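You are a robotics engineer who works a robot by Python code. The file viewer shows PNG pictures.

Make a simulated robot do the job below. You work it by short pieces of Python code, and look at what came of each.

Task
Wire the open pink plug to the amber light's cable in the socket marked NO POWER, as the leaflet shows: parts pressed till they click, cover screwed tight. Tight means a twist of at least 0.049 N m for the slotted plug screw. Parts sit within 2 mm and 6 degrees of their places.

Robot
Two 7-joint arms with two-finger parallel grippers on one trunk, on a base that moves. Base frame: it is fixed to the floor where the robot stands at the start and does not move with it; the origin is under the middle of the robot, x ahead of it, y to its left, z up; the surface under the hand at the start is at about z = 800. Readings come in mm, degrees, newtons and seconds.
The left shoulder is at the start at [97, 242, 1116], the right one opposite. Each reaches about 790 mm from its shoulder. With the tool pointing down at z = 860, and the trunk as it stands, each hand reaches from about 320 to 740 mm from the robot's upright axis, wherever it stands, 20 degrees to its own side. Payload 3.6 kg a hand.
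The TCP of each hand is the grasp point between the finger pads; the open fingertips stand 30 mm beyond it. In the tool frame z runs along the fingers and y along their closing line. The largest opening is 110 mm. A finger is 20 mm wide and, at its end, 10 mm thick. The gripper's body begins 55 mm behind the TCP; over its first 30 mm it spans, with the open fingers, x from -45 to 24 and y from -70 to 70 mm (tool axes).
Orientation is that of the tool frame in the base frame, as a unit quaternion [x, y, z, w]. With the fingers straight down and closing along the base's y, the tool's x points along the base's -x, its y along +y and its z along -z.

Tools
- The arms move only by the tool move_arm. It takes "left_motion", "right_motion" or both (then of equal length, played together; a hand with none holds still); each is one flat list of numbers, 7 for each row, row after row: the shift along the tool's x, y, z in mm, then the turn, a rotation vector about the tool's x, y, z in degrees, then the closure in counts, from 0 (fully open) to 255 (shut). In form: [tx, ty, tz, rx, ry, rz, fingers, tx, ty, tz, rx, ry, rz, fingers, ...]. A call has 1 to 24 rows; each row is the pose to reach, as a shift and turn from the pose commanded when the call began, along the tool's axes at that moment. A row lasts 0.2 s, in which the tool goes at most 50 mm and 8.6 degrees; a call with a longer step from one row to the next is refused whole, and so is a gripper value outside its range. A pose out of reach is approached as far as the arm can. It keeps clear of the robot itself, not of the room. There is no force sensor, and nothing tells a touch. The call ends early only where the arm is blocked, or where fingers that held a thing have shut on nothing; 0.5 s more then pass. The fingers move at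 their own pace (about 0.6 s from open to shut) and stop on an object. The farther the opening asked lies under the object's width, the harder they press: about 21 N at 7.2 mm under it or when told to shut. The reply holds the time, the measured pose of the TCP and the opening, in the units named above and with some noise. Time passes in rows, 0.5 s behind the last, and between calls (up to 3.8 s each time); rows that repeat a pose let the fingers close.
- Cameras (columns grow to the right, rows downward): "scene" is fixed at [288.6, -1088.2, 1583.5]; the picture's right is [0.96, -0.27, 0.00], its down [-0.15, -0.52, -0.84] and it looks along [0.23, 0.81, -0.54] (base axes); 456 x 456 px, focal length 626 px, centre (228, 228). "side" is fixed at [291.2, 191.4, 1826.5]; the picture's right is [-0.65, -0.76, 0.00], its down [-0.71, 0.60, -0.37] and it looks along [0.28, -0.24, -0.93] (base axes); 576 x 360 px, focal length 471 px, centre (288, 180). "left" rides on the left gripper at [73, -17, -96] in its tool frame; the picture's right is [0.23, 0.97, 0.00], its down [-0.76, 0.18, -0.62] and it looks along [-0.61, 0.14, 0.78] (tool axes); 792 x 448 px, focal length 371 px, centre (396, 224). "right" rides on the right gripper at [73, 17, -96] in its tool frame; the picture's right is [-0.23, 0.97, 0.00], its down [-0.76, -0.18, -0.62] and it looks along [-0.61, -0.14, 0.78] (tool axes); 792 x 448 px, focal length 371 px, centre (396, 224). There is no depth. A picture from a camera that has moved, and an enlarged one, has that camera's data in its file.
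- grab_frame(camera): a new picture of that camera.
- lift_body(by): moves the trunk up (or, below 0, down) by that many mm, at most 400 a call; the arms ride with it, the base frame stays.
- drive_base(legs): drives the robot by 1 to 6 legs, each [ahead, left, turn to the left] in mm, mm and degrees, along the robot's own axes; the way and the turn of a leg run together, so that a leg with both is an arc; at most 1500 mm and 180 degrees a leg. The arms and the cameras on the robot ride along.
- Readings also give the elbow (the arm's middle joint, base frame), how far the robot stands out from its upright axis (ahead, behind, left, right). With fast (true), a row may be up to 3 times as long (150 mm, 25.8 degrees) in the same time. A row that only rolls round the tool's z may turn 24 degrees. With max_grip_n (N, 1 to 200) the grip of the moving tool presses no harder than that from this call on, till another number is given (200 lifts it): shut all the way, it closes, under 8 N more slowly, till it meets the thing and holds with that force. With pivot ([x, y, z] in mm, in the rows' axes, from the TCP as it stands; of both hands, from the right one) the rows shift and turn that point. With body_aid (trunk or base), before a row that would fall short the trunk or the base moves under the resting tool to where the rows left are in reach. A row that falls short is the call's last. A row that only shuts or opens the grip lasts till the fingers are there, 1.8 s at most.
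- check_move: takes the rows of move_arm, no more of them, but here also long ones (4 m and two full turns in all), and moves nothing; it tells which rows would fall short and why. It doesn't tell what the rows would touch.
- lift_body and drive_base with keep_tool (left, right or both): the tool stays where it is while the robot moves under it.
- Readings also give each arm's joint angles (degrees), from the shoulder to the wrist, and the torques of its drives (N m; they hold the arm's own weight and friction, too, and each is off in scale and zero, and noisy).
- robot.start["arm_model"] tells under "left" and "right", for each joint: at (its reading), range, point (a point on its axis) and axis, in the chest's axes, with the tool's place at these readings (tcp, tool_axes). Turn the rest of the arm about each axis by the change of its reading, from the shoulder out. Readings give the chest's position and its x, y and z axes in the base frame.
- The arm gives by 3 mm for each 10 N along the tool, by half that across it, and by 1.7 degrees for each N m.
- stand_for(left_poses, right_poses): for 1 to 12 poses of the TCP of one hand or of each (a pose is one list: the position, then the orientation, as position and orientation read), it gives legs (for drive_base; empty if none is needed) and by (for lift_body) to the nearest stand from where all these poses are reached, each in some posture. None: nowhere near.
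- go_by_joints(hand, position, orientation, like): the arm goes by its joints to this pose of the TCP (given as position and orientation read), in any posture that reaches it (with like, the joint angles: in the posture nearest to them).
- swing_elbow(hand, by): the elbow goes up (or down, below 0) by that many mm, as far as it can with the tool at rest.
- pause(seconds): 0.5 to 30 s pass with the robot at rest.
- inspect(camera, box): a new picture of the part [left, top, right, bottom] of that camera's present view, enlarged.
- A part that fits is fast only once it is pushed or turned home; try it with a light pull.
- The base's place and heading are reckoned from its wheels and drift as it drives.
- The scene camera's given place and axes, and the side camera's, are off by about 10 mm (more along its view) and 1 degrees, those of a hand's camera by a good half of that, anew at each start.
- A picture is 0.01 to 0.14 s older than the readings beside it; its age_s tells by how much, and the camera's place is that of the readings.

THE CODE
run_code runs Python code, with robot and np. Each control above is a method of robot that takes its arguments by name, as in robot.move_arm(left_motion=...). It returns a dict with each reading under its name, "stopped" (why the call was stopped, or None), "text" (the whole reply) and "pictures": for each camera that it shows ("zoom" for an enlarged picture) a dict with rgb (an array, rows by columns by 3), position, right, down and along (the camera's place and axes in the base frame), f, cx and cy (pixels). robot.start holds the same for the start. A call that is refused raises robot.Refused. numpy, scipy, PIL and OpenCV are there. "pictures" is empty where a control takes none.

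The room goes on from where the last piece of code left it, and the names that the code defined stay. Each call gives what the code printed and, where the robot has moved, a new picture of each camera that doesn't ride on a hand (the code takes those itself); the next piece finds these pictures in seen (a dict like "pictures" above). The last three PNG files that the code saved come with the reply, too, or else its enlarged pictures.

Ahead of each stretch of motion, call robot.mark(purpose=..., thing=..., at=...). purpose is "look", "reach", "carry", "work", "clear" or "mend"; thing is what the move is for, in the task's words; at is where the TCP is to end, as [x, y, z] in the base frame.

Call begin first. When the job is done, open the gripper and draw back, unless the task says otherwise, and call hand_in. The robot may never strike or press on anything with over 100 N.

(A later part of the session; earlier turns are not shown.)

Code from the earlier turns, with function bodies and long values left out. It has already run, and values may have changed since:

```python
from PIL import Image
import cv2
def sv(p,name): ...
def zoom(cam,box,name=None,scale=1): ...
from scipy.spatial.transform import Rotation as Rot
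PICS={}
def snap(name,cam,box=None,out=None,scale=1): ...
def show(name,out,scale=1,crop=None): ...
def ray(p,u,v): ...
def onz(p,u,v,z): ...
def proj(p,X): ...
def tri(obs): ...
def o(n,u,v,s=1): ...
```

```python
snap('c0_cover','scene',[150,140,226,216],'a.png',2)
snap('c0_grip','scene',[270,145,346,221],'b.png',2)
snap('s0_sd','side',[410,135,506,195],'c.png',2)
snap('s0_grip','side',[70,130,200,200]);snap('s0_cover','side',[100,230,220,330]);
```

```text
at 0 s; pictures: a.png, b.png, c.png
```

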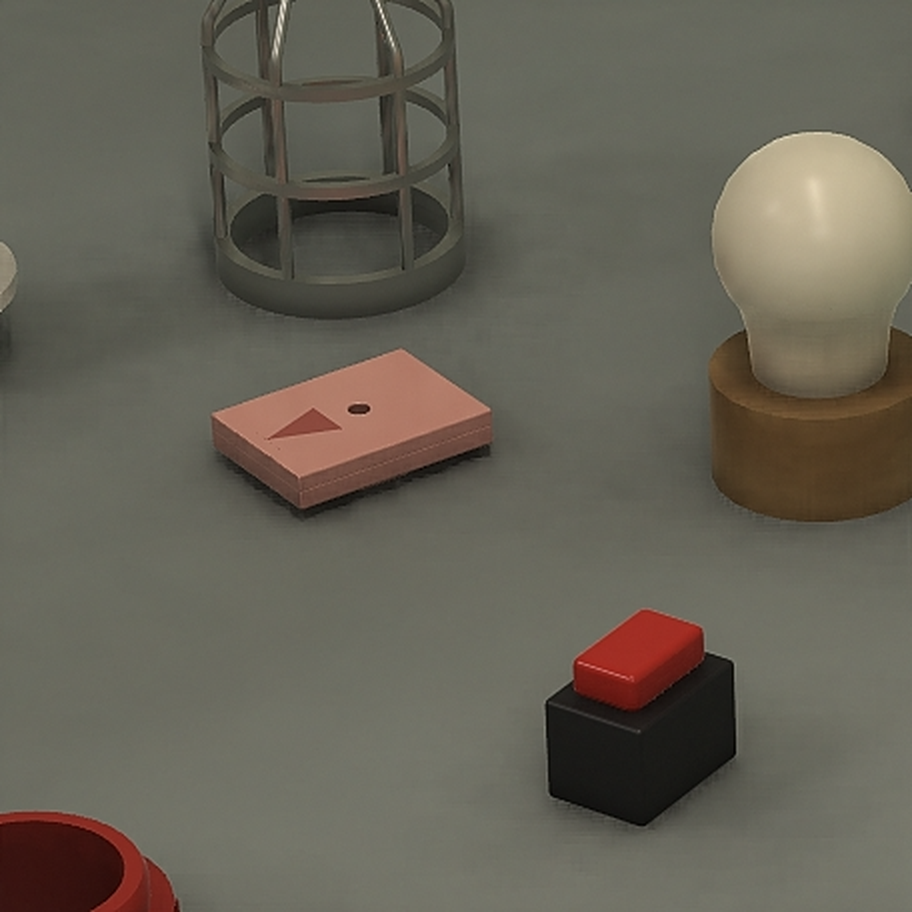

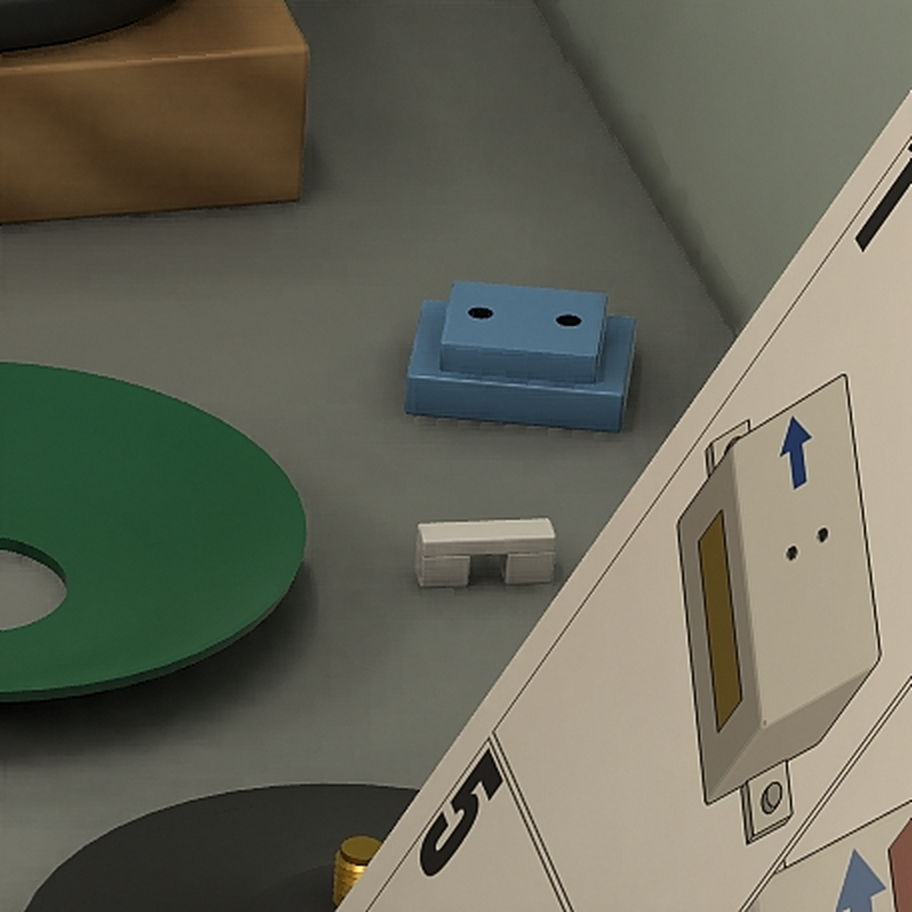

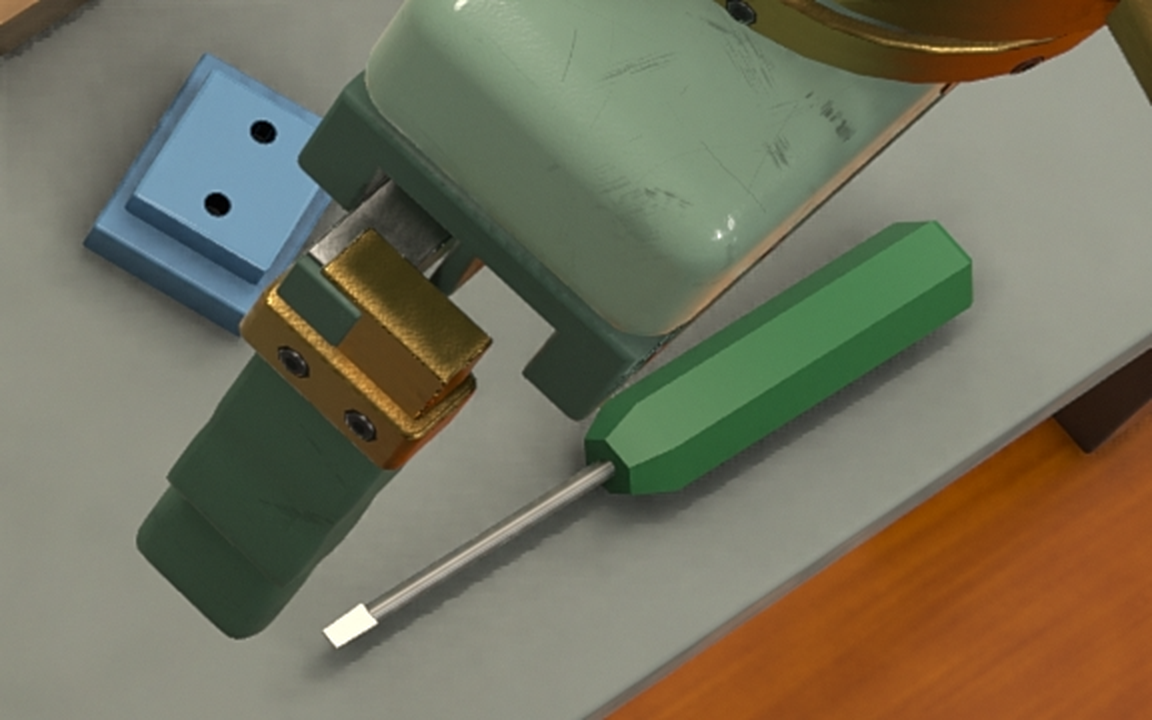

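```python
snap('r0_fA','right',[150,165,330,300],'a.png',1.5)
snap('r0_fB','right',[560,90,760,230],'b.png',1.5)
snap('s0_rh','side',[410,100,560,200],'c.png',2)
```

```text
at 0 s; pictures: a.png, b.png, c.png
```

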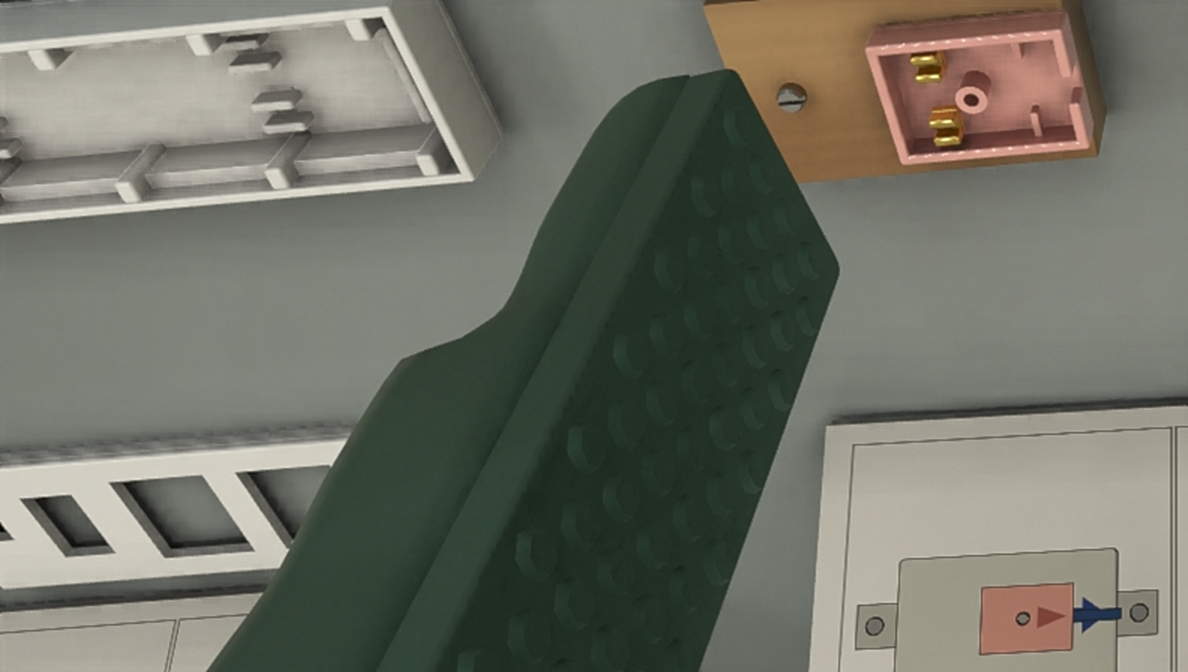

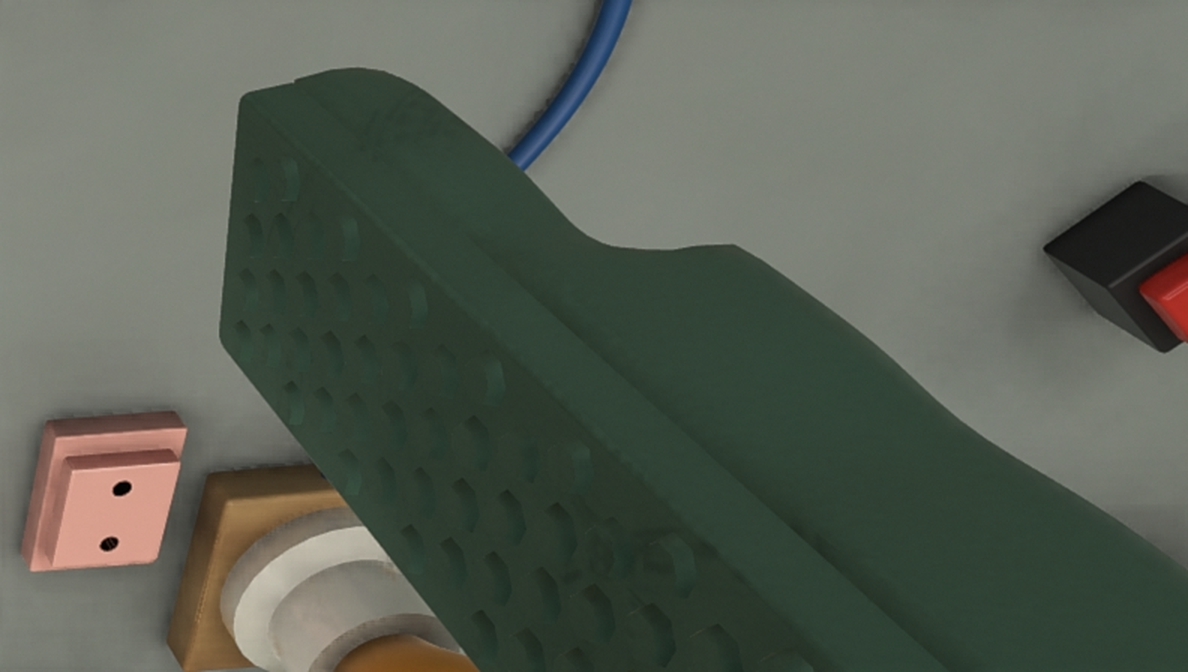

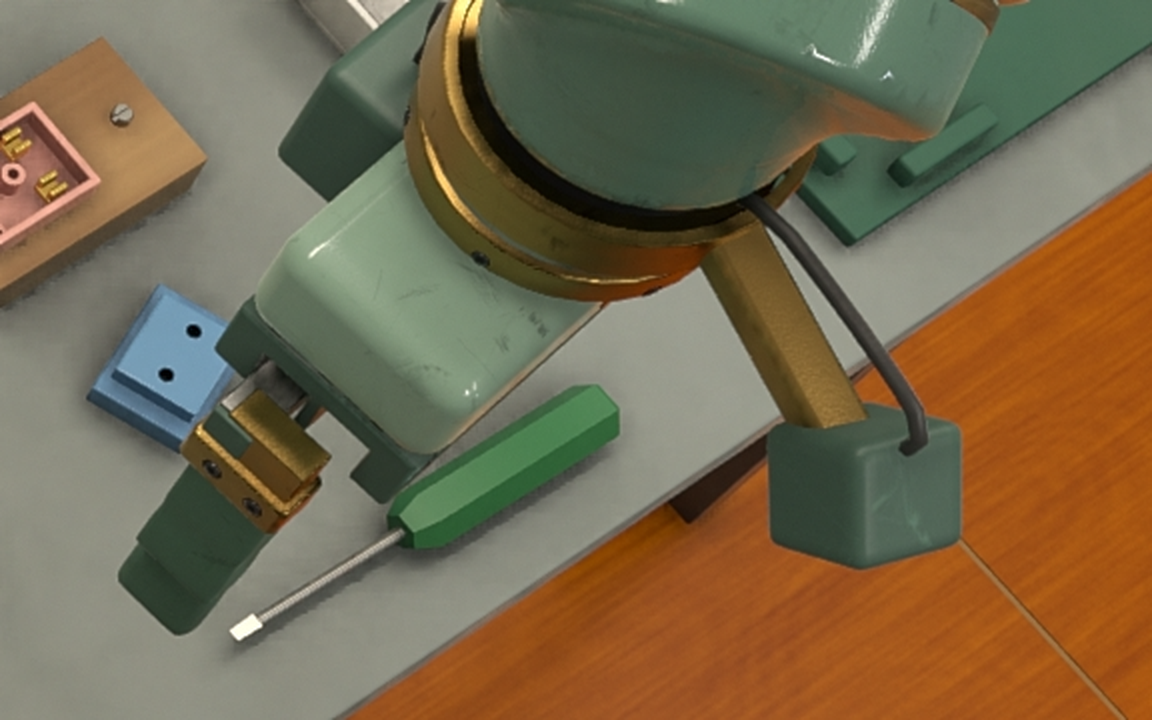

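```python
snap('l0_fA','left',[180,120,312,195],'a.png',1.5)
snap('l0_fB','left',[480,175,612,250],'b.png',1.5)
snap('l0_mid','left',[215,190,475,330],'c.png',1.5)
snap('r0_fA2','right',[215,165,347,240]);snap('r0_fB2','right',[540,92,672,167]);
print({k:(np.round(v,4).tolist() if k not in('rgb','cam') else 0) for k,v in PICS['left0'].items()})
```

```text
{'position': [268.0, 58.6, 1174.2], 'right': [-0.2278, 0.9737, 0.0], 'down': [0.7611, 0.1781, 0.6237], 'along': [0.6073, 0.1421, -0.7816], 'f': 371.0, 'cx': 396.0, 'cy': 224.0, 'age_s': 0.025, 'rgb': 0, 'cam': 0}
at 0 s; pictures: a.png, b.png, c.png
```

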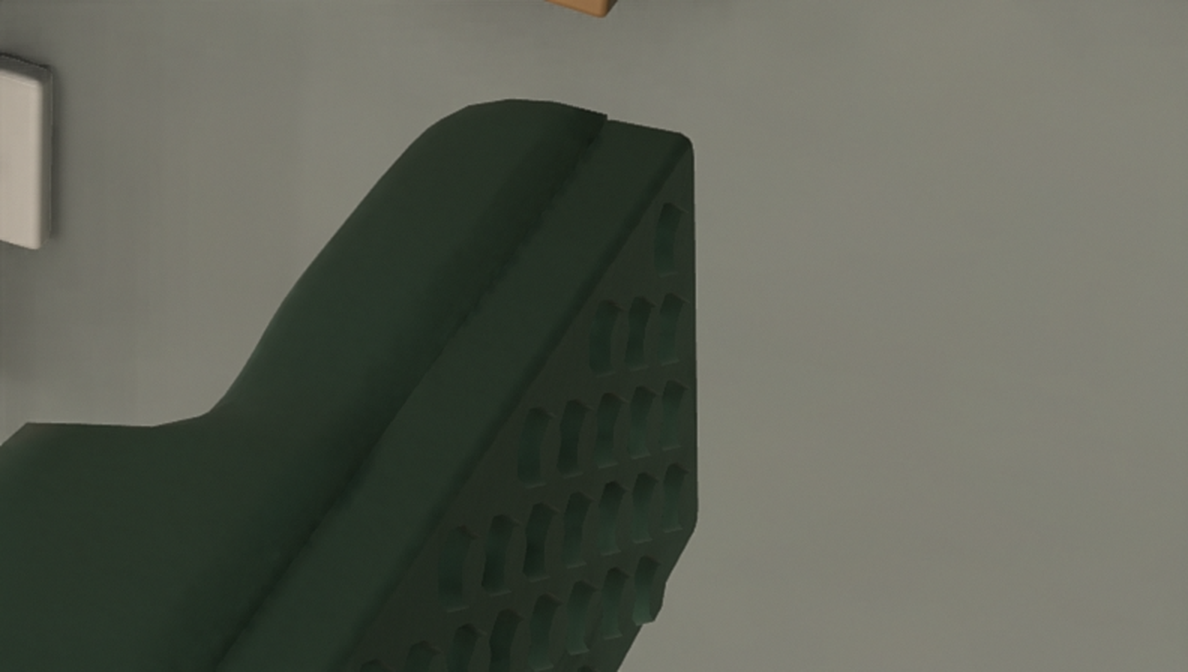

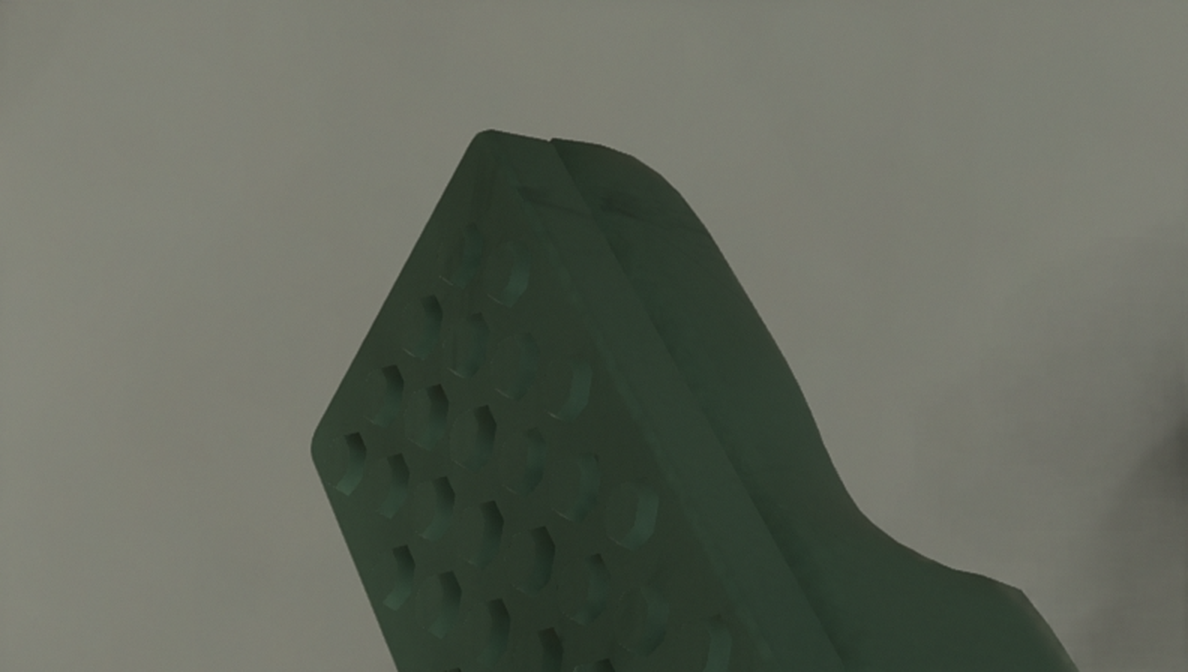

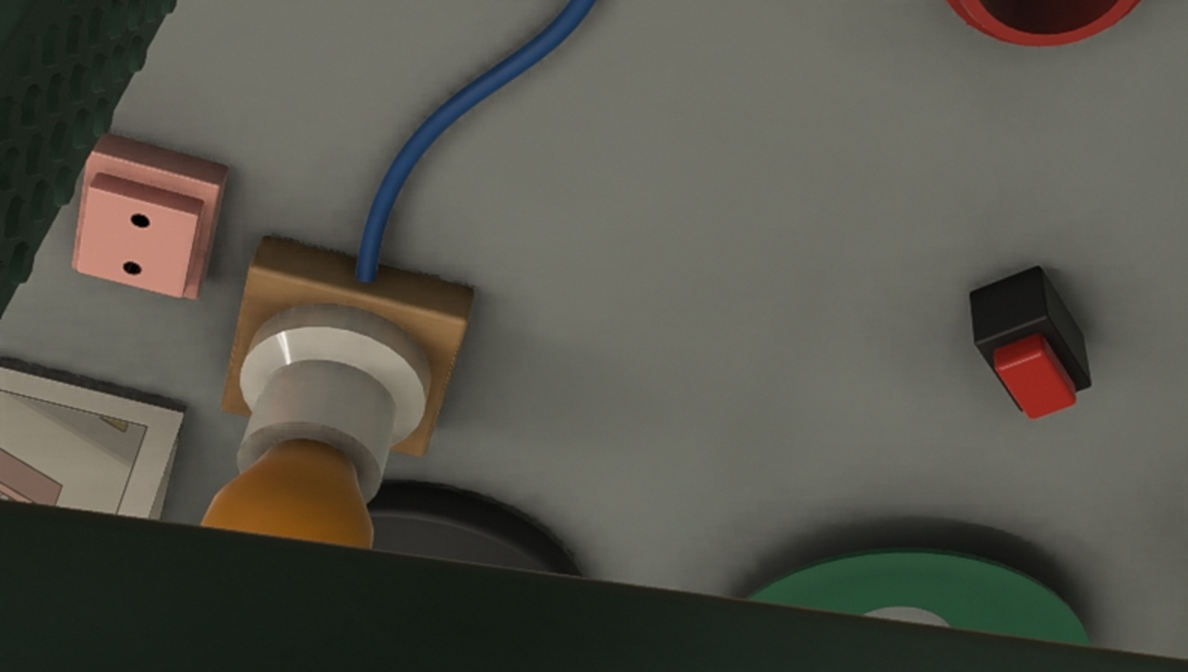

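```python
show('r0_fA2','a.png',1.5);show('r0_fB2','b.png',1.5)
snap('s0_mid','side',[215,145,311,205],'c.png',2);
```

```text
at 0 s; pictures: a.png, b.png, c.png
```

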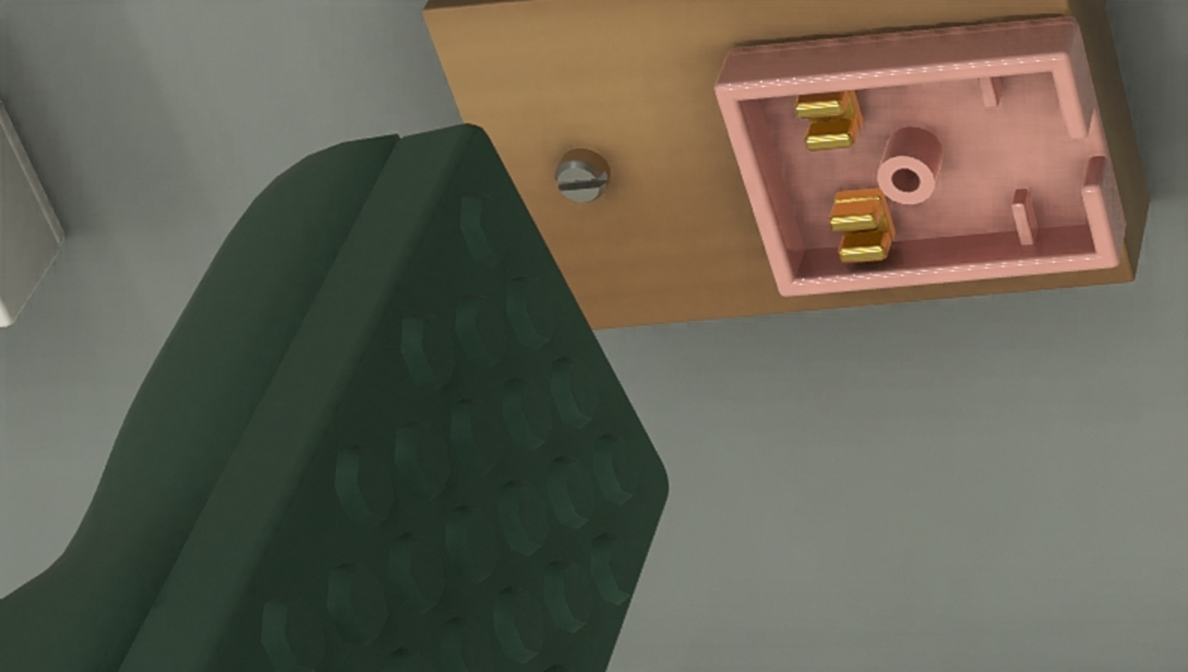

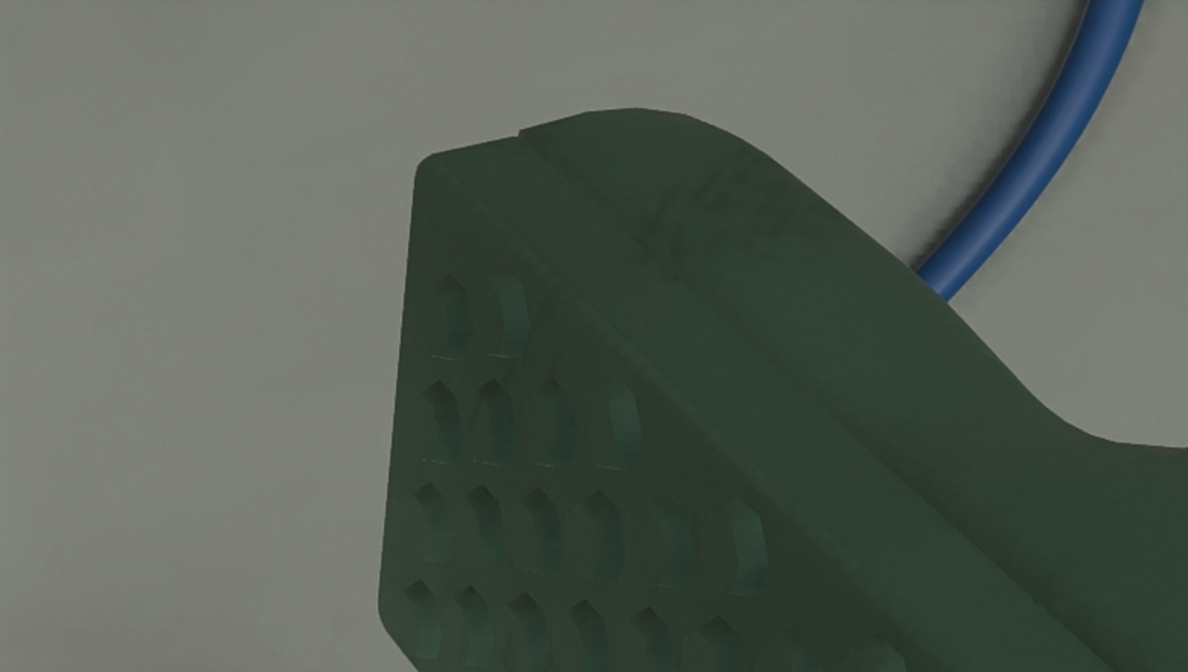

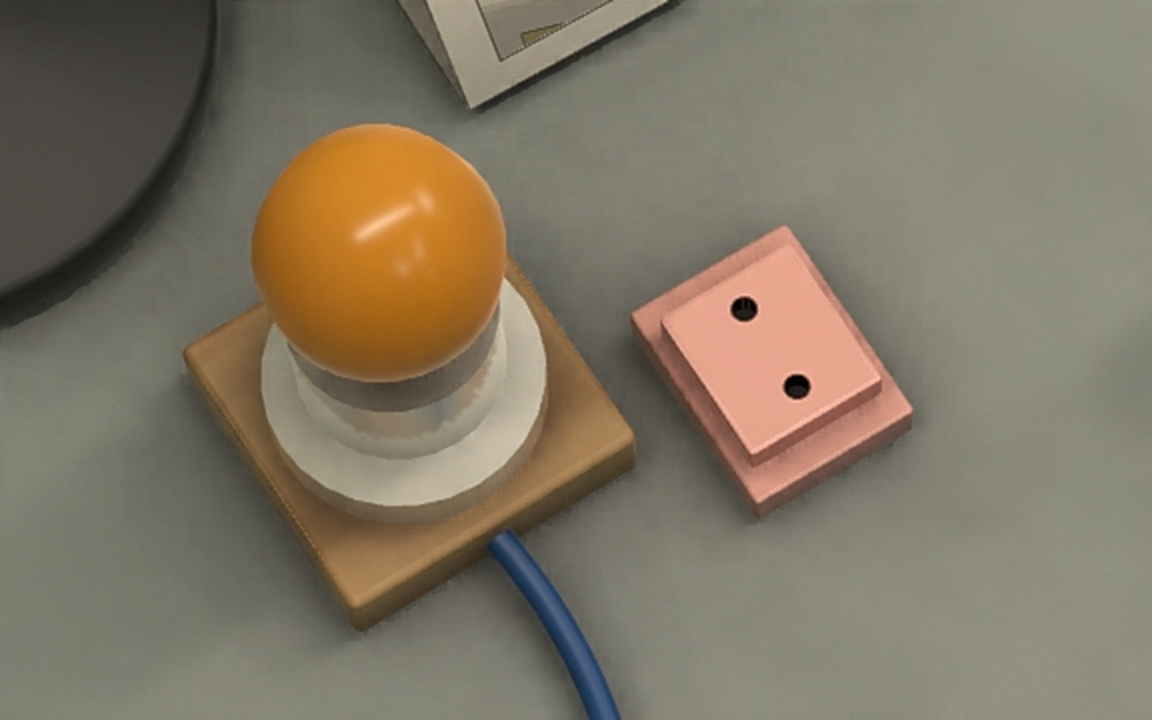

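```python
from scipy.optimize import least_squares
from scipy import ndimage as ndi
OBS={}   # (pic,point)->(u,v,sigma)
def ob(pic,s,sig=1.5,**pts):
    for k,(u,v) in pts.items(): OBS[(pic,k)]=(u/s,v/s,sig)
def blob(pic,u,v,rad=20):
    g=np.asarray(PICS[pic]['rgb']).astype(float).mean(2)
    u0,v0=int(u),int(v);a,b=max(0,v0-rad),max(0,u0-rad);w=g[a:v0+rad+1,b:u0+rad+1]
    lo=np.median(g[v0-1:v0+2,u0-1:u0+2]);hi=np.percentile(w,70)
    m=w<(lo+hi)/2;l,n=ndi.label(m);m=ndi.binary_fill_holes(l==l[v0-a,u0-b]);c=ndi.center_of_mass(m)
    return c[1]+b+.5,c[0]+a+.5,m.sum()
def obb(pic,s,sig=0.5,rad=20,**pts):
    for k,(u,v) in pts.items():
        uu,vv,n=blob(pic,u/s,v/s,rad)
        if np.hypot(uu-u/s,vv-v/s)>3: print('blob off',pic,k,uu*s,vv*s,n)
        OBS[(pic,k)]=(uu,vv,sig)
obb('r0_sock',1.5,h1=(585.5,353.5),h2=(589.5,467.5)); ob('r0_sock',1.5,1,at=(952,377),a1=(864,325),a2=(860,446),a3=(753,373),a4=(753,421),lb1=(302,137),lb2=(303,177),lb3=(844,122),lb4=(829,83))
obb('l0_sock',1.5,h1=(400,353),h2=(417,446.5)); ob('l0_sock',1.5,1,at=(742,496),a1=(657,426),a2=(667,520),a3=(560,426),a4=(566,464),lb1=(224,76),lb2=(158,104),lb3=(677,263),lb4=(723,232))
obb('s0_sock',2,h1=(598,369),h2=(537.5,290.5)); ob('s0_sock',2,1,at=(330,480),a1=(421,485),a2=(359,402),a3=(473,414),a4=(448,381))
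obb('c0_sock',2,h1=(319.5,343),h2=(436.5,330.5)); ob('c0_sock',2,1,at=(345,124),a1=(292,181),a2=(412,169),a3=(338,240),a4=(387,234))
ob('r0_plug',1.5,1,b1=(199,234),b2=(833,175),b3=(909,505),b1f=(242,158),b2f=(850,100),b3f=(926,425),boss=(682,403.5),p1=(490,310),p2=(842,277),p3=(893,489),p4=(557,520))
ob('c0_plug',2,1,b1=(289,757),b2=(199,266),b3=(589,220),b4=(707,706),b1f=(292,867),b4f=(705,815),boss=(423,318),p1=(316,453),p2=(268,195),p3=(519,168),p4=(579,422))
ob('s0_plug',2,1,b1=(826,325),b2=(474,545),b3=(301,336),b4=(650,121),b2f=(451,592),b3f=(279,385),boss=(501.5,350),p1=(649,361),p2=(452,484),p3=(339,350),p4=(536,228))
ob('r0_plug',1.5,1.5,scr=(357,407));ob('c0_plug',2,1.5,scr=(481,624));ob('s0_plug',2,1.5,scr=(685,247))
ob('r0_cable',1.5,1.5,w1=(228,155),w2=(204,331),w1i=(304,152.5),w2i=(278,329),sj=(434,237),se=(815,226),k1=(505,375),k2=(743,347),k3=(703,585),k4=(475,610))
ob('l0_cable',1.5,1.5,w1=(253,94),w2=(241,239),w1i=(321,123),w2i=(307,266),sj=(435,251),se=(755,390),k1=(487,396),k2=(700,465),k3=(678,649),k4=(473,584))
ob('c0_cable',2,1.5,w1=(235,752),w2=(351,745),w1i=(235.5,714),w2i=(352,706),sj=(294,645),se=(297,473),k1=(376,573),k2=(367,477),k3=(529,460),k4=(540,557))
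ob('r0_sd',1.5,1.5,t1=(1069,246),t2=(1074,275),t3=(1007,251),t4=(1014,284),g1=(552,280),g2=(580,358),g3=(76,322),g4=(108,394),g5=(615,283),g6=(632,332))
ob('c0_sd',2,1.5,t1=(395,76),t2=(419,75),g1=(367,405),g2=(438,400),g3=(364,802),g4=(438,796),g5=(381,372),g6=(427,370))
ob('s0_sd',2,1.5,t1=(323,630),t2=(336,647),t3=(362,603),t4=(378,624),g1=(676,449),g2=(641,405),g3=(972,264),g4=(936,221),g5=(629,466),g6=(605,438))
for k in['g1','g2']: del OBS[('c0_sd',k)]
obb('s0_cover',2,cvh=(442,558.5));obb('c0_cover',2,cvh=(358.5,408.5))
ob('s0_cover',2,1,cv1=(555,549),cv2=(484,661),cv3=(342,575),cv4=(414,465),cvt=(510,599),sw1=(740,177),sw2=(756,103),sw3=(864,117),sw4=(848,192))
ob('c0_cover',2,1,cv1=(300,477),cv2=(211,414),cv3=(402,348),cv4=(493,410),cvt=(267,439),sw3=(641,731),sw4=(546,700),sw2=(735,660))
ob('l0_mid',1.5,1.5,sw4=(975,342),sw1=(1047,314))
obb('s0_grip',2,bl1=(216,398.5),bl2=(210,333));obb('c0_grip',2,bl1=(480.5,313),bl2=(568.5,320))
ob('s0_grip',2,1,cg1=(551,358),cg2=(579,346),cg3=(540,260),cg4=(512,272))
ob('c0_grip',2,1,cg1=(418,523),cg2=(423,543),cg3=(556,538),cg4=(550,518))
obb('s0_mid',2,pk1=(797,386),pk2=(744,308.5));obb('l0_mid',1.5,pk1=(140,220),pk2=(132,268));obb('r0_fB',1.5,pk1=(122,488),pk2=(109,543.5))
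# tool-fixed observations
TOBS=[]
def tob(pic,s,X,u,v,sig=4): TOBS.append((pic,np.array(X,float),u/s,v/s,sig))
tob('r0_fA2',1.5,(10,-55,30),479,121);tob('r0_fA2',1.5,(-10,-55,30),674,484)
tob('r0_fB2',1.5,(10,55,30),416,158);tob('r0_fB2',1.5,(-10,55,30),377,619)
tob('l0_fA',1.5,(10,-55,30),693,135);tob('l0_fA',1.5,(-10,-55,30),698,526)
tob('l0_fB',1.5,(10,55,30),479,127);tob('l0_fB',1.5,(-10,55,30),307,446)
def camR(p): 
    M=np.stack([p['right'],p['down'],p['along']],1);U,_,V=np.linalg.svd(M);return U@V
def mountR(sg):
    al=np.array([-0.6066,-0.1413*sg,0.7823]);al/=np.linalg.norm(al)
    rt=np.array([-0.2269*sg,0.9739,0]);rt-=al*(rt@al);rt/=np.linalg.norm(rt)
    return np.stack([rt,np.cross(al,rt),al],1)
MOUNT={'right':(mountR(1),np.array([73,17,-96.])),'left':(mountR(-1),np.array([73,-17,-96.]))}
def toolpose(p):
    Rm,tm=MOUNT[p['cam']];R=camR(p)@Rm.T;return R,p['position']-R@tm
for pic,X,u,v,s in TOBS:
    p=PICS[pic];R,t=toolpose(p);print(pic,X,(proj(p,R@X+t)-[u,v])/p['f']*150)
```

```text
r0_fA2 [ 10. -55.  30.] [-5.3   0.33]
r0_fA2 [-10. -55.  30.] [-5.47 -0.31]
r0_fB2 [10. 55. 30.] [-18.33   3.76]
r0_fB2 [-10.  55.  30.] [-16.78   2.47]
l0_fA [ 10. -55.  30.] [-2.37 -6.53]
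l0_fA [-10. -55.  30.] [-2.39 -4.66]
l0_fB [10. 55. 30.] [ 1.53 -3.98]
l0_fB [-10.  55.  30.] [ 0.66 -2.63]
at 0 s; pictures: none, as the robot has not moved
```

```python
CAMS=['scene','side','left','right']
CAL={c:np.zeros(8) for c in CAMS}   # rot(deg) 3, trans 3 (cam axes), log f, k1
STN={}; PTS={}
def stkey(p): return (p['cam'],)+tuple(np.round(p['position'],1))+tuple(np.round(p['along'],4))
def campose(p,cal=None,st=None):
    cal=CAL[p['cam']] if cal is None else cal
    R=p.get('_R'); 
    if R is None: R=p['_R']=camR(p)
    t=np.array(p['position'],float)
    if st is None: st=STN.get(stkey(p))
    t=t+R@cal[3:6];R=R@Rot.from_rotvec(np.radians(cal[:3])).as_matrix()
    if st is not None:
        R=Rot.from_rotvec(np.radians(st[:3])).as_matrix()@R;t=t+st[3:6]
    return R,t,p['f']*np.exp(cal[6])
def cp(n,st=None):
    p=PICS[n] if isinstance(n,str) else n;R,t,f=campose(p,st=st)
    return dict(position=t,right=R[:,0],down=R[:,1],along=R[:,2],f=f,cx=p['cx'],cy=p['cy'],rgb=p['rgb'])
LEVEL=[['h1','h2','at','a1','a2','a3','a4'],['b1','b2','b3','b4'],['b1f','b2f','b3f','b4f'],['p1','p2','p3','p4'],['cv1','cv2','cv3','cv4','cvt','cvh'],['k1','k2','k3','k4'],['pk1','pk2','bl1','bl2']]
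def BA(fsig=0.0005,stsig=(0.06,0.4),verbose=True):
    from collections import defaultdict
    byp=defaultdict(list)
    for (pic,k),(u,v,s) in OBS.items(): byp[k].append((pic,u,v,s))
    names=[k for k in byp if len({stkey(PICS[x[0]]) for x in byp[k]})>=2];ni={k:i for i,k in enumerate(names)}
    X0=np.array([tri([(cp(x[0]),x[1],x[2]) for x in byp[k]])[0] for k in names])
    bypic=defaultdict(list)
    for (pic,k),(u,v,s) in OBS.items():
        if k in ni: bypic[pic].append((ni[k],u,v,s))
    bypic={k:np.array(v) for k,v in bypic.items()}
    sts=sorted({stkey(PICS[p]) for p in bypic if PICS[p]['cam'] in('left','right')});si={k:i for i,k in enumerate(sts)}
    pk={p:si.get(stkey(PICS[p])) for p in bypic}
    x0=np.concatenate([CAL[c] for c in CAMS]+[STN.get(s,np.zeros(6)) for s in sts]+[X0.ravel()])
    def un(x): return {c:x[8*i:8*i+8] for i,c in enumerate(CAMS)},x[32:32+6*len(sts)].reshape(-1,6),x[32+6*len(sts):].reshape(-1,3)
    def res(x,det=False):
        cal,S,X=un(x);out=[];D={}
        for pic,A in bypic.items():
            p=PICS[pic];R,t,f=campose(p,cal[p['cam']],S[pk[pic]] if pk[pic] is not None else np.zeros(6))
            d=(X[A[:,0].astype(int)]-t)@R;e=(d[:,:2]/d[:,2:]*f+[p['cx'],p['cy']]-A[:,1:3])/A[:,3:]
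            D[pic]=(e,A);n=np.linalg.norm(e,axis=1,keepdims=True)+1e-9
            out.append((e*np.sqrt(np.log1p((n/2.5)**2))*2.5/n).ravel())
        T=[]
        for pic,Xt,u,v,s in TOBS:
            p=PICS[pic];Rt,tt=toolpose(p);R,t,f=campose(p,cal[p['cam']],np.zeros(6));d=(Rt@Xt+tt-t)@R
            T.append((d[:2]/d[2]*f+[p['cx']-u,p['cy']-v])/s)
        out+=T
        for c in CAMS: out.append(cal[c]/(np.array([1,1,1,10,10,20,fsig,1]) if c in('scene','side') else np.array([.6,.6,.6,6,6,12,fsig,1])))
        out.append((S/np.repeat(stsig,3)).ravel())
        for g in LEVEL:
            z=np.array([X[ni[k],2] for k in g if k in ni])
            if len(z)>1: out.append((z-z.mean())/0.15)
        if det: return D,T
        return np.concatenate(out)
    s=least_squares(res,x0,method='lm',x_scale=1.0)
    cal,S,X=un(s.x)
    for c in CAMS: CAL[c]=cal[c].copy()
    for k,v in zip(sts,S): STN[k]=v.copy()
    for k,v in zip(names,X): PTS[k]=v.copy()
    C=np.linalg.inv(s.jac.T@s.jac);sd=np.sqrt(np.diag(C));global PSD;PSD=dict(zip(names,un(sd)[2]))
    if verbose:
        print('cost',2*s.cost,len(s.fun)-len(s.x))
        for c in CAMS: print(c,CAL[c][:6],'f%',round(CAL[c][6]*100,2),'sd',un(sd)[0][c][:6])
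        for k,v in zip(sts,S): print(k[0],np.array(k[1:4]),v)
        D,T=res(s.x,True)
        for pic,(e,A) in D.items():
            for ee,a in zip(e,A):
                if np.linalg.norm(ee)>3: print(' bad',pic,names[int(a[0])],ee*a[3])
        print('tool',np.array(T).ravel())
BA(fsig=0.03)
for k in PTS: print(k,PTS[k],PSD[k])
```

```text
cost 169.85053050543405 194
scene [ -0.52  -0.22   0.49  10.12 -11.57   7.35] f% -0.04 sd [0.1  0.17 0.15 3.32 2.02 9.62]
side [-0.09  0.33  0.18 -1.1   3.87  1.88] f% 0.66 sd [ 0.22  0.22  0.12  3.69  3.79 14.77]
left [-0.08 -0.31  0.52  0.33 -3.86 -5.32] f% 0.16 sd [0.25 0.22 0.1  0.68 0.68 1.14]
right [-0.59 -0.1   0.34 -9.37 -2.03 12.42] f% 0.14 sd [0.22 0.21 0.1  0.6  0.53 0.7 ]
left [ 268.    58.6 1174.2] [ 0.   -0.   -0.    0.07  0.01  0.01]
right [ 276.  -203.3 1236.8] [-0.01  0.    0.01 -0.09 -0.02 -0.02]
 bad r0_sd t3 [-3.67 17.91]
 bad r0_sd t4 [  3.49 -18.91]
 bad s0_sd t1 [6.57 8.63]
 bad s0_sd t2 [-6.01 -8.03]
 bad l0_mid sw4 [ 47.45 -16.39]
 bad l0_mid sw1 [ 7.41 -2.92]
tool [-0.25 -1.3   0.82  1.02 -0.02 -1.36 -0.46  1.95  0.18 -1.27  0.15  1.29  0.4  -1.16 -0.81  1.21]
h1 [ 468.21 -208.4   839.28] [1.85 1.03 2.49]
h2 [ 487.08 -210.88  839.32] [1.95 1.06 2.52]
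at [ 484.8  -155.12  839.43] [1.94 0.88 2.5 ]
a1 [ 473.17 -167.23  839.44] [1.88 0.9  2.5 ]
a2 [ 492.93 -169.81  839.44] [1.98 0.93 2.51]
a3 [ 477.   -184.33  839.44] [1.9  0.96 2.5 ]
a4 [ 484.92 -185.29  839.44] [1.94 0.97 2.5 ]
lb1 [ 436.25 -244.43  811.76] [1.85 1.23 2.78]
lb2 [ 436.52 -244.54  826.75] [1.78 1.18 2.62]
lb3 [ 447.08 -165.31  826.46] [1.78 0.9  2.49]
lb4 [ 446.73 -165.11  811.8 ] [1.85 0.93 2.65]
b1 [ 471.01 -430.49  819.07] [1.92 2.32 2.55]
b2 [ 482.83 -341.58  819.04] [1.95 1.78 2.56]
b3 [ 537.81 -349.08  819.08] [2.23 1.91 2.57]
b1f [ 471.09 -430.32  797.56] [1.97 2.37 2.64]
b2f [ 482.76 -341.86  797.58] [2.01 1.8  2.65]
b3f [ 538.01 -349.    797.58] [2.3  1.94 2.65]
boss [ 506.88 -370.87  830.19] [2.05 1.97 2.52]
p1 [ 486.11 -390.89  830.33] [1.95 2.07 2.5 ]
p2 [ 492.66 -342.11  830.24] [1.97 1.78 2.51]
p3 [ 527.83 -346.81  830.18] [2.15 1.86 2.51]
p4 [ 521.47 -395.64  830.31] [2.13 2.15 2.51]
b4 [ 526.11 -437.8   819.06] [2.16 2.41 2.56]
scr [ 500.61 -419.32  823.03] [2.05 2.29 2.55]
w1 [ 390.81 -111.89  798.34] [1.64 0.8  2.58]
w2 [ 409.45 -115.42  798.42] [1.72 0.81 2.63]
w1i [ 392.31 -103.53  799.26] [1.64 0.78 2.58]
w2i [ 410.93 -107.04  799.4 ] [1.72 0.8  2.63]
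sj [404.45 -89.7  801.21] [1.68 0.77 2.59]
se [412.2  -48.22 805.32] [1.71 0.76 2.6 ]
k1 [420.21 -82.69 806.45] [1.73 0.77 2.6 ]
k2 [423.55 -55.54 806.42] [1.75 0.77 2.61]
k3 [450.75 -58.86 806.46] [1.88 0.79 2.61]
k4 [447.25 -86.09 806.48] [1.86 0.79 2.61]
t1 [ 348.8  -316.32  808.55] [1.52 1.52 2.63]
t2 [ 352.58 -317.07  808.47] [1.53 1.53 2.63]
t3 [ 351.59 -329.87  801.86] [1.69 2.49 5.  ]
t4 [ 346.84 -322.06  816.63] [1.64 2.38 4.83]
g1 [ 333.41 -391.29  817.7 ] [1.59 2.7  4.86]
g2 [ 343.7  -390.64  822.08] [1.61 2.62 4.62]
g3 [ 321.93 -464.87  816.87] [1.57 2.4  2.44]
g4 [ 332.35 -466.66  816.58] [1.58 2.42 2.44]
g5 [ 336.59 -383.64  814.44] [1.51 1.9  2.53]
g6 [ 343.6  -384.73  813.85] [1.53 1.91 2.53]
cvh [572.83 346.23 808.11] [3.   3.   3.19]
cv1 [554.1  320.02 808.12] [2.86 2.85 3.19]
cv2 [541.53 353.36 808.13] [2.82 3.07 3.19]
cv3 [587.98 370.73 808.14] [3.14 3.2  3.19]
cv4 [600.59 337.29 808.12] [3.18 2.98 3.19]
cvt [550.82 338.1  808.15] [2.86 2.97 3.19]
sw1 [619.62 215.5  769.32] [3.54 2.31 4.76]
sw2 [618.7  197.96 819.97] [3.12 2.12 3.01]
sw3 [593.72 176.08 820.17] [2.93 1.98 2.98]
sw4 [578.48 193.26 820.27] [2.85 2.07 2.99]
bl1 [898.68 251.2  814.54] [5.23 2.65 3.25]
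bl2 [915.6  242.33 814.53] [5.36 2.61 3.26]
cg1 [855.2  178.71 808.94] [4.82 2.22 3.26]
cg2 [853.37 171.22 808.61] [4.79 2.18 3.25]
cg3 [880.56 165.03 808.71] [5.   2.18 3.28]
cg4 [882.34 172.59 809.04] [5.02 2.22 3.28]
pk1 [602.74 -62.38 814.52] [2.83 0.96 3.25]
pk2 [621.56 -65.08 814.54] [2.95 0.99 3.26]
at 0 s; pictures: none, as the robot has not moved
```

```python
for k in [('r0_sd','t3'),('r0_sd','t4'),('s0_sd','t1'),('s0_sd','t2'),('l0_mid','sw4'),('l0_mid','sw1')]: del OBS[k]
ob('s0_sd',2,1.5,t2=(323,630),t1=(336,647))
BA()
for k in ['h1','h2','boss','p1','p2','p3','p4','b1f','scr']: print(k,PTS[k],PSD[k])
R0=np.diag([-1.,1,-1])
def Rz(a): return Rot.from_euler('z',a,degrees=True).as_matrix()
def Rd(psi): return Rz(psi)@R0
def pose(p,R): return [float(x) for x in p]+[float(x) for x in Rot.from_matrix(R).as_quat()]
print(robot.stand_for(left_poses=[pose([868,172,834],Rd(-12.8))])['text'])
print(robot.stand_for(left_poses=[pose([868,172,834],Rd(-12.8)),pose([482,-180,880],Rd(-7.6)),pose([571,345,832],Rd(110.5))])['text'])
print(robot.stand_for(left_poses=[pose([410,-58,828],Rd(79.4)),pose([485,-160,870],Rd(82.4)),pose([482,-180,880],Rd(-7.6)),pose([571,345,832],Rd(110.5))],right_poses=[pose([507,-369,851],Rd(-7.6)),pose([480,-197,871],Rd(-7.6))])['text'])
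print(robot.stand_for(left_poses=[pose([868,172,834],Rd(-12.8)),pose([410,-58,828],Rd(79.4)),pose([485,-160,870],Rd(82.4)),pose([482,-180,880],Rd(-7.6)),pose([571,345,832],Rd(110.5))],right_poses=[pose([507,-369,851],Rd(-7.6)),pose([480,-197,871],Rd(-7.6))])['text'])
S,C=cp('side0'),cp('scene0')
for n,a,b in [('leaf TL',(207,38),(356,140)),('leaf BL',(254,153),(274,255)),('leaf BR',(398,76),(324,408)),('post top',(329.4,152.3),(227.5,264)),('bulb',(246.5,166),(249.5,213)),('wbulb',(123,256),(217.5,159.5)),('cage top',(88,330),(176,130)),('sample top',(2,212),(267,56))]:
    print(n,tri([(S,*a),(C,*b)]))
print('edge',onz(cp('c0_sd'),92,10,797.5),onz(cp('c0_sd'),91,450,797.5),onz(cp('left0'),700,180,797.5))
```

```text
cost 56.281754819921346 189
scene [ -0.5   -0.23   0.47   9.49 -11.53   7.97] f% 0.0 sd [0.09 0.14 0.15 3.07 1.95 6.12]
side [-0.15  0.3   0.16  0.04  2.96  9.2 ] f% 0.0 sd [0.19 0.13 0.1  2.77 3.04 3.64]
left [-0.05 -0.34  0.52  0.41 -3.78 -5.1 ] f% 0.0 sd [0.22 0.18 0.1  0.54 0.61 0.36]
right [-0.57 -0.09  0.33 -9.38 -1.97 12.6 ] f% 0.0 sd [0.19 0.18 0.1  0.5  0.47 0.29]
left [ 268.    58.6 1174.2] [ 0.   -0.   -0.    0.08  0.02  0.01]
right [ 276.  -203.3 1236.8] [-0.01  0.    0.01 -0.09 -0.03 -0.02]
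tool [-0.25 -1.33  0.82  1.02 -0.   -1.36 -0.48  1.98  0.15 -1.28  0.17  1.29  0.4  -1.18 -0.81  1.22]
h1 [ 467.65 -208.32  839.95] [1.43 0.92 2.21]
h2 [ 486.49 -210.8   840.  ] [1.52 0.94 2.23]
boss [ 506.28 -370.61  830.87] [1.65 1.82 2.23]
p1 [ 485.54 -390.62  831.01] [1.56 1.92 2.21]
p2 [ 492.07 -341.89  830.91] [1.57 1.64 2.22]
p3 [ 527.2  -346.57  830.86] [1.75 1.7  2.22]
p4 [ 520.85 -395.36  830.98] [1.74 1.98 2.21]
b1f [ 470.54 -430.02  798.28] [1.56 2.21 2.34]
scr [ 500.02 -419.02  823.72] [1.66 2.12 2.25]
legs: [[225.0, 0.0, 0.0], [0.0, 0.0, -30.0]]
by: 0.0
legs: [[225.0, 0.0, 0.0], [0.0, 0.0, -15.0]]
by: 0.0
legs: [[75.0, -75.0, 0.0]]
by: 0.0
legs: [[150.0, 75.0, 0.0], [0.0, 0.0, -30.0]]
by: 0.0
leaf TL (array([ 841.72,  -79.94, 1062.06]), [0.77, 0.77])
leaf BL (array([692.27, -56.16, 802.74]), [2.61, 2.61])
leaf BR (array([ 625.22, -470.58,  801.42]), [1.8, 1.8])
post top (array([ 556.84, -162.78,  882.4 ]), [0.44, 0.44])
bulb (array([649.78,  -4.97, 884.38]), [0.41, 0.41])
wbulb (array([666.7 , 308.4 , 856.58]), [2.4, 2.4])
cage top (array([582.26, 431.01, 894.37]), [2.39, 2.39])
sample top (array([ 801.78,  392.53, 1072.26]), [21.44, 21.44])
edge [ 316.64 -281.67  797.5 ] [ 293.75 -458.24  797.5 ] [413.01 463.35 797.5 ]
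at 0 s; pictures: scene, side
```

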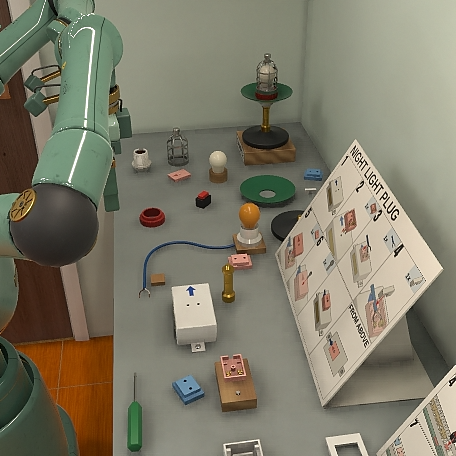

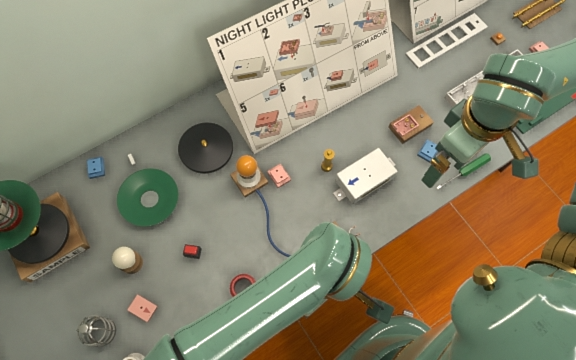

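```python
snap('s0_body','side',[300,190,576,360],'a.png',2)
snap('c0_body','scene',[0,200,200,456],'b.png',2)
def draw(pic,out,polys,scale=2,cam=None,col=(255,0,0),crop=None):
    c=cam or cp(pic);im=cv2.resize(np.asarray(PICS[pic]['rgb']).astype(np.uint8),None,fx=scale,fy=scale,interpolation=cv2.INTER_CUBIC)
    for pl in polys:
        q=proj(c,np.array(pl,float).reshape(-1,3))*scale-0.5;q=np.round(q*16).astype(np.int32)
        if len(q)==1: cv2.circle(im,tuple(int(x) for x in q[0]),40,col,1,cv2.LINE_AA,4)
        else: cv2.polylines(im,[q],False,col,1,cv2.LINE_AA,4)
    im=Image.fromarray(im)
    if crop: im=im.crop(crop)
    im.save(out)
def circ(c,r,n=40): return [[c[0]+r*np.cos(a),c[1]+r*np.sin(a),c[2]] for a in np.linspace(0,2*np.pi,n)]
draw('s0_body','a.png',[circ((5,0,790),r) for r in(50,100,150,200)])
draw('c0_body','b.png',[circ((5,0,790),r) for r in(50,100,150,200)])
```

```text
at 0 s; pictures: a.png, b.png
```

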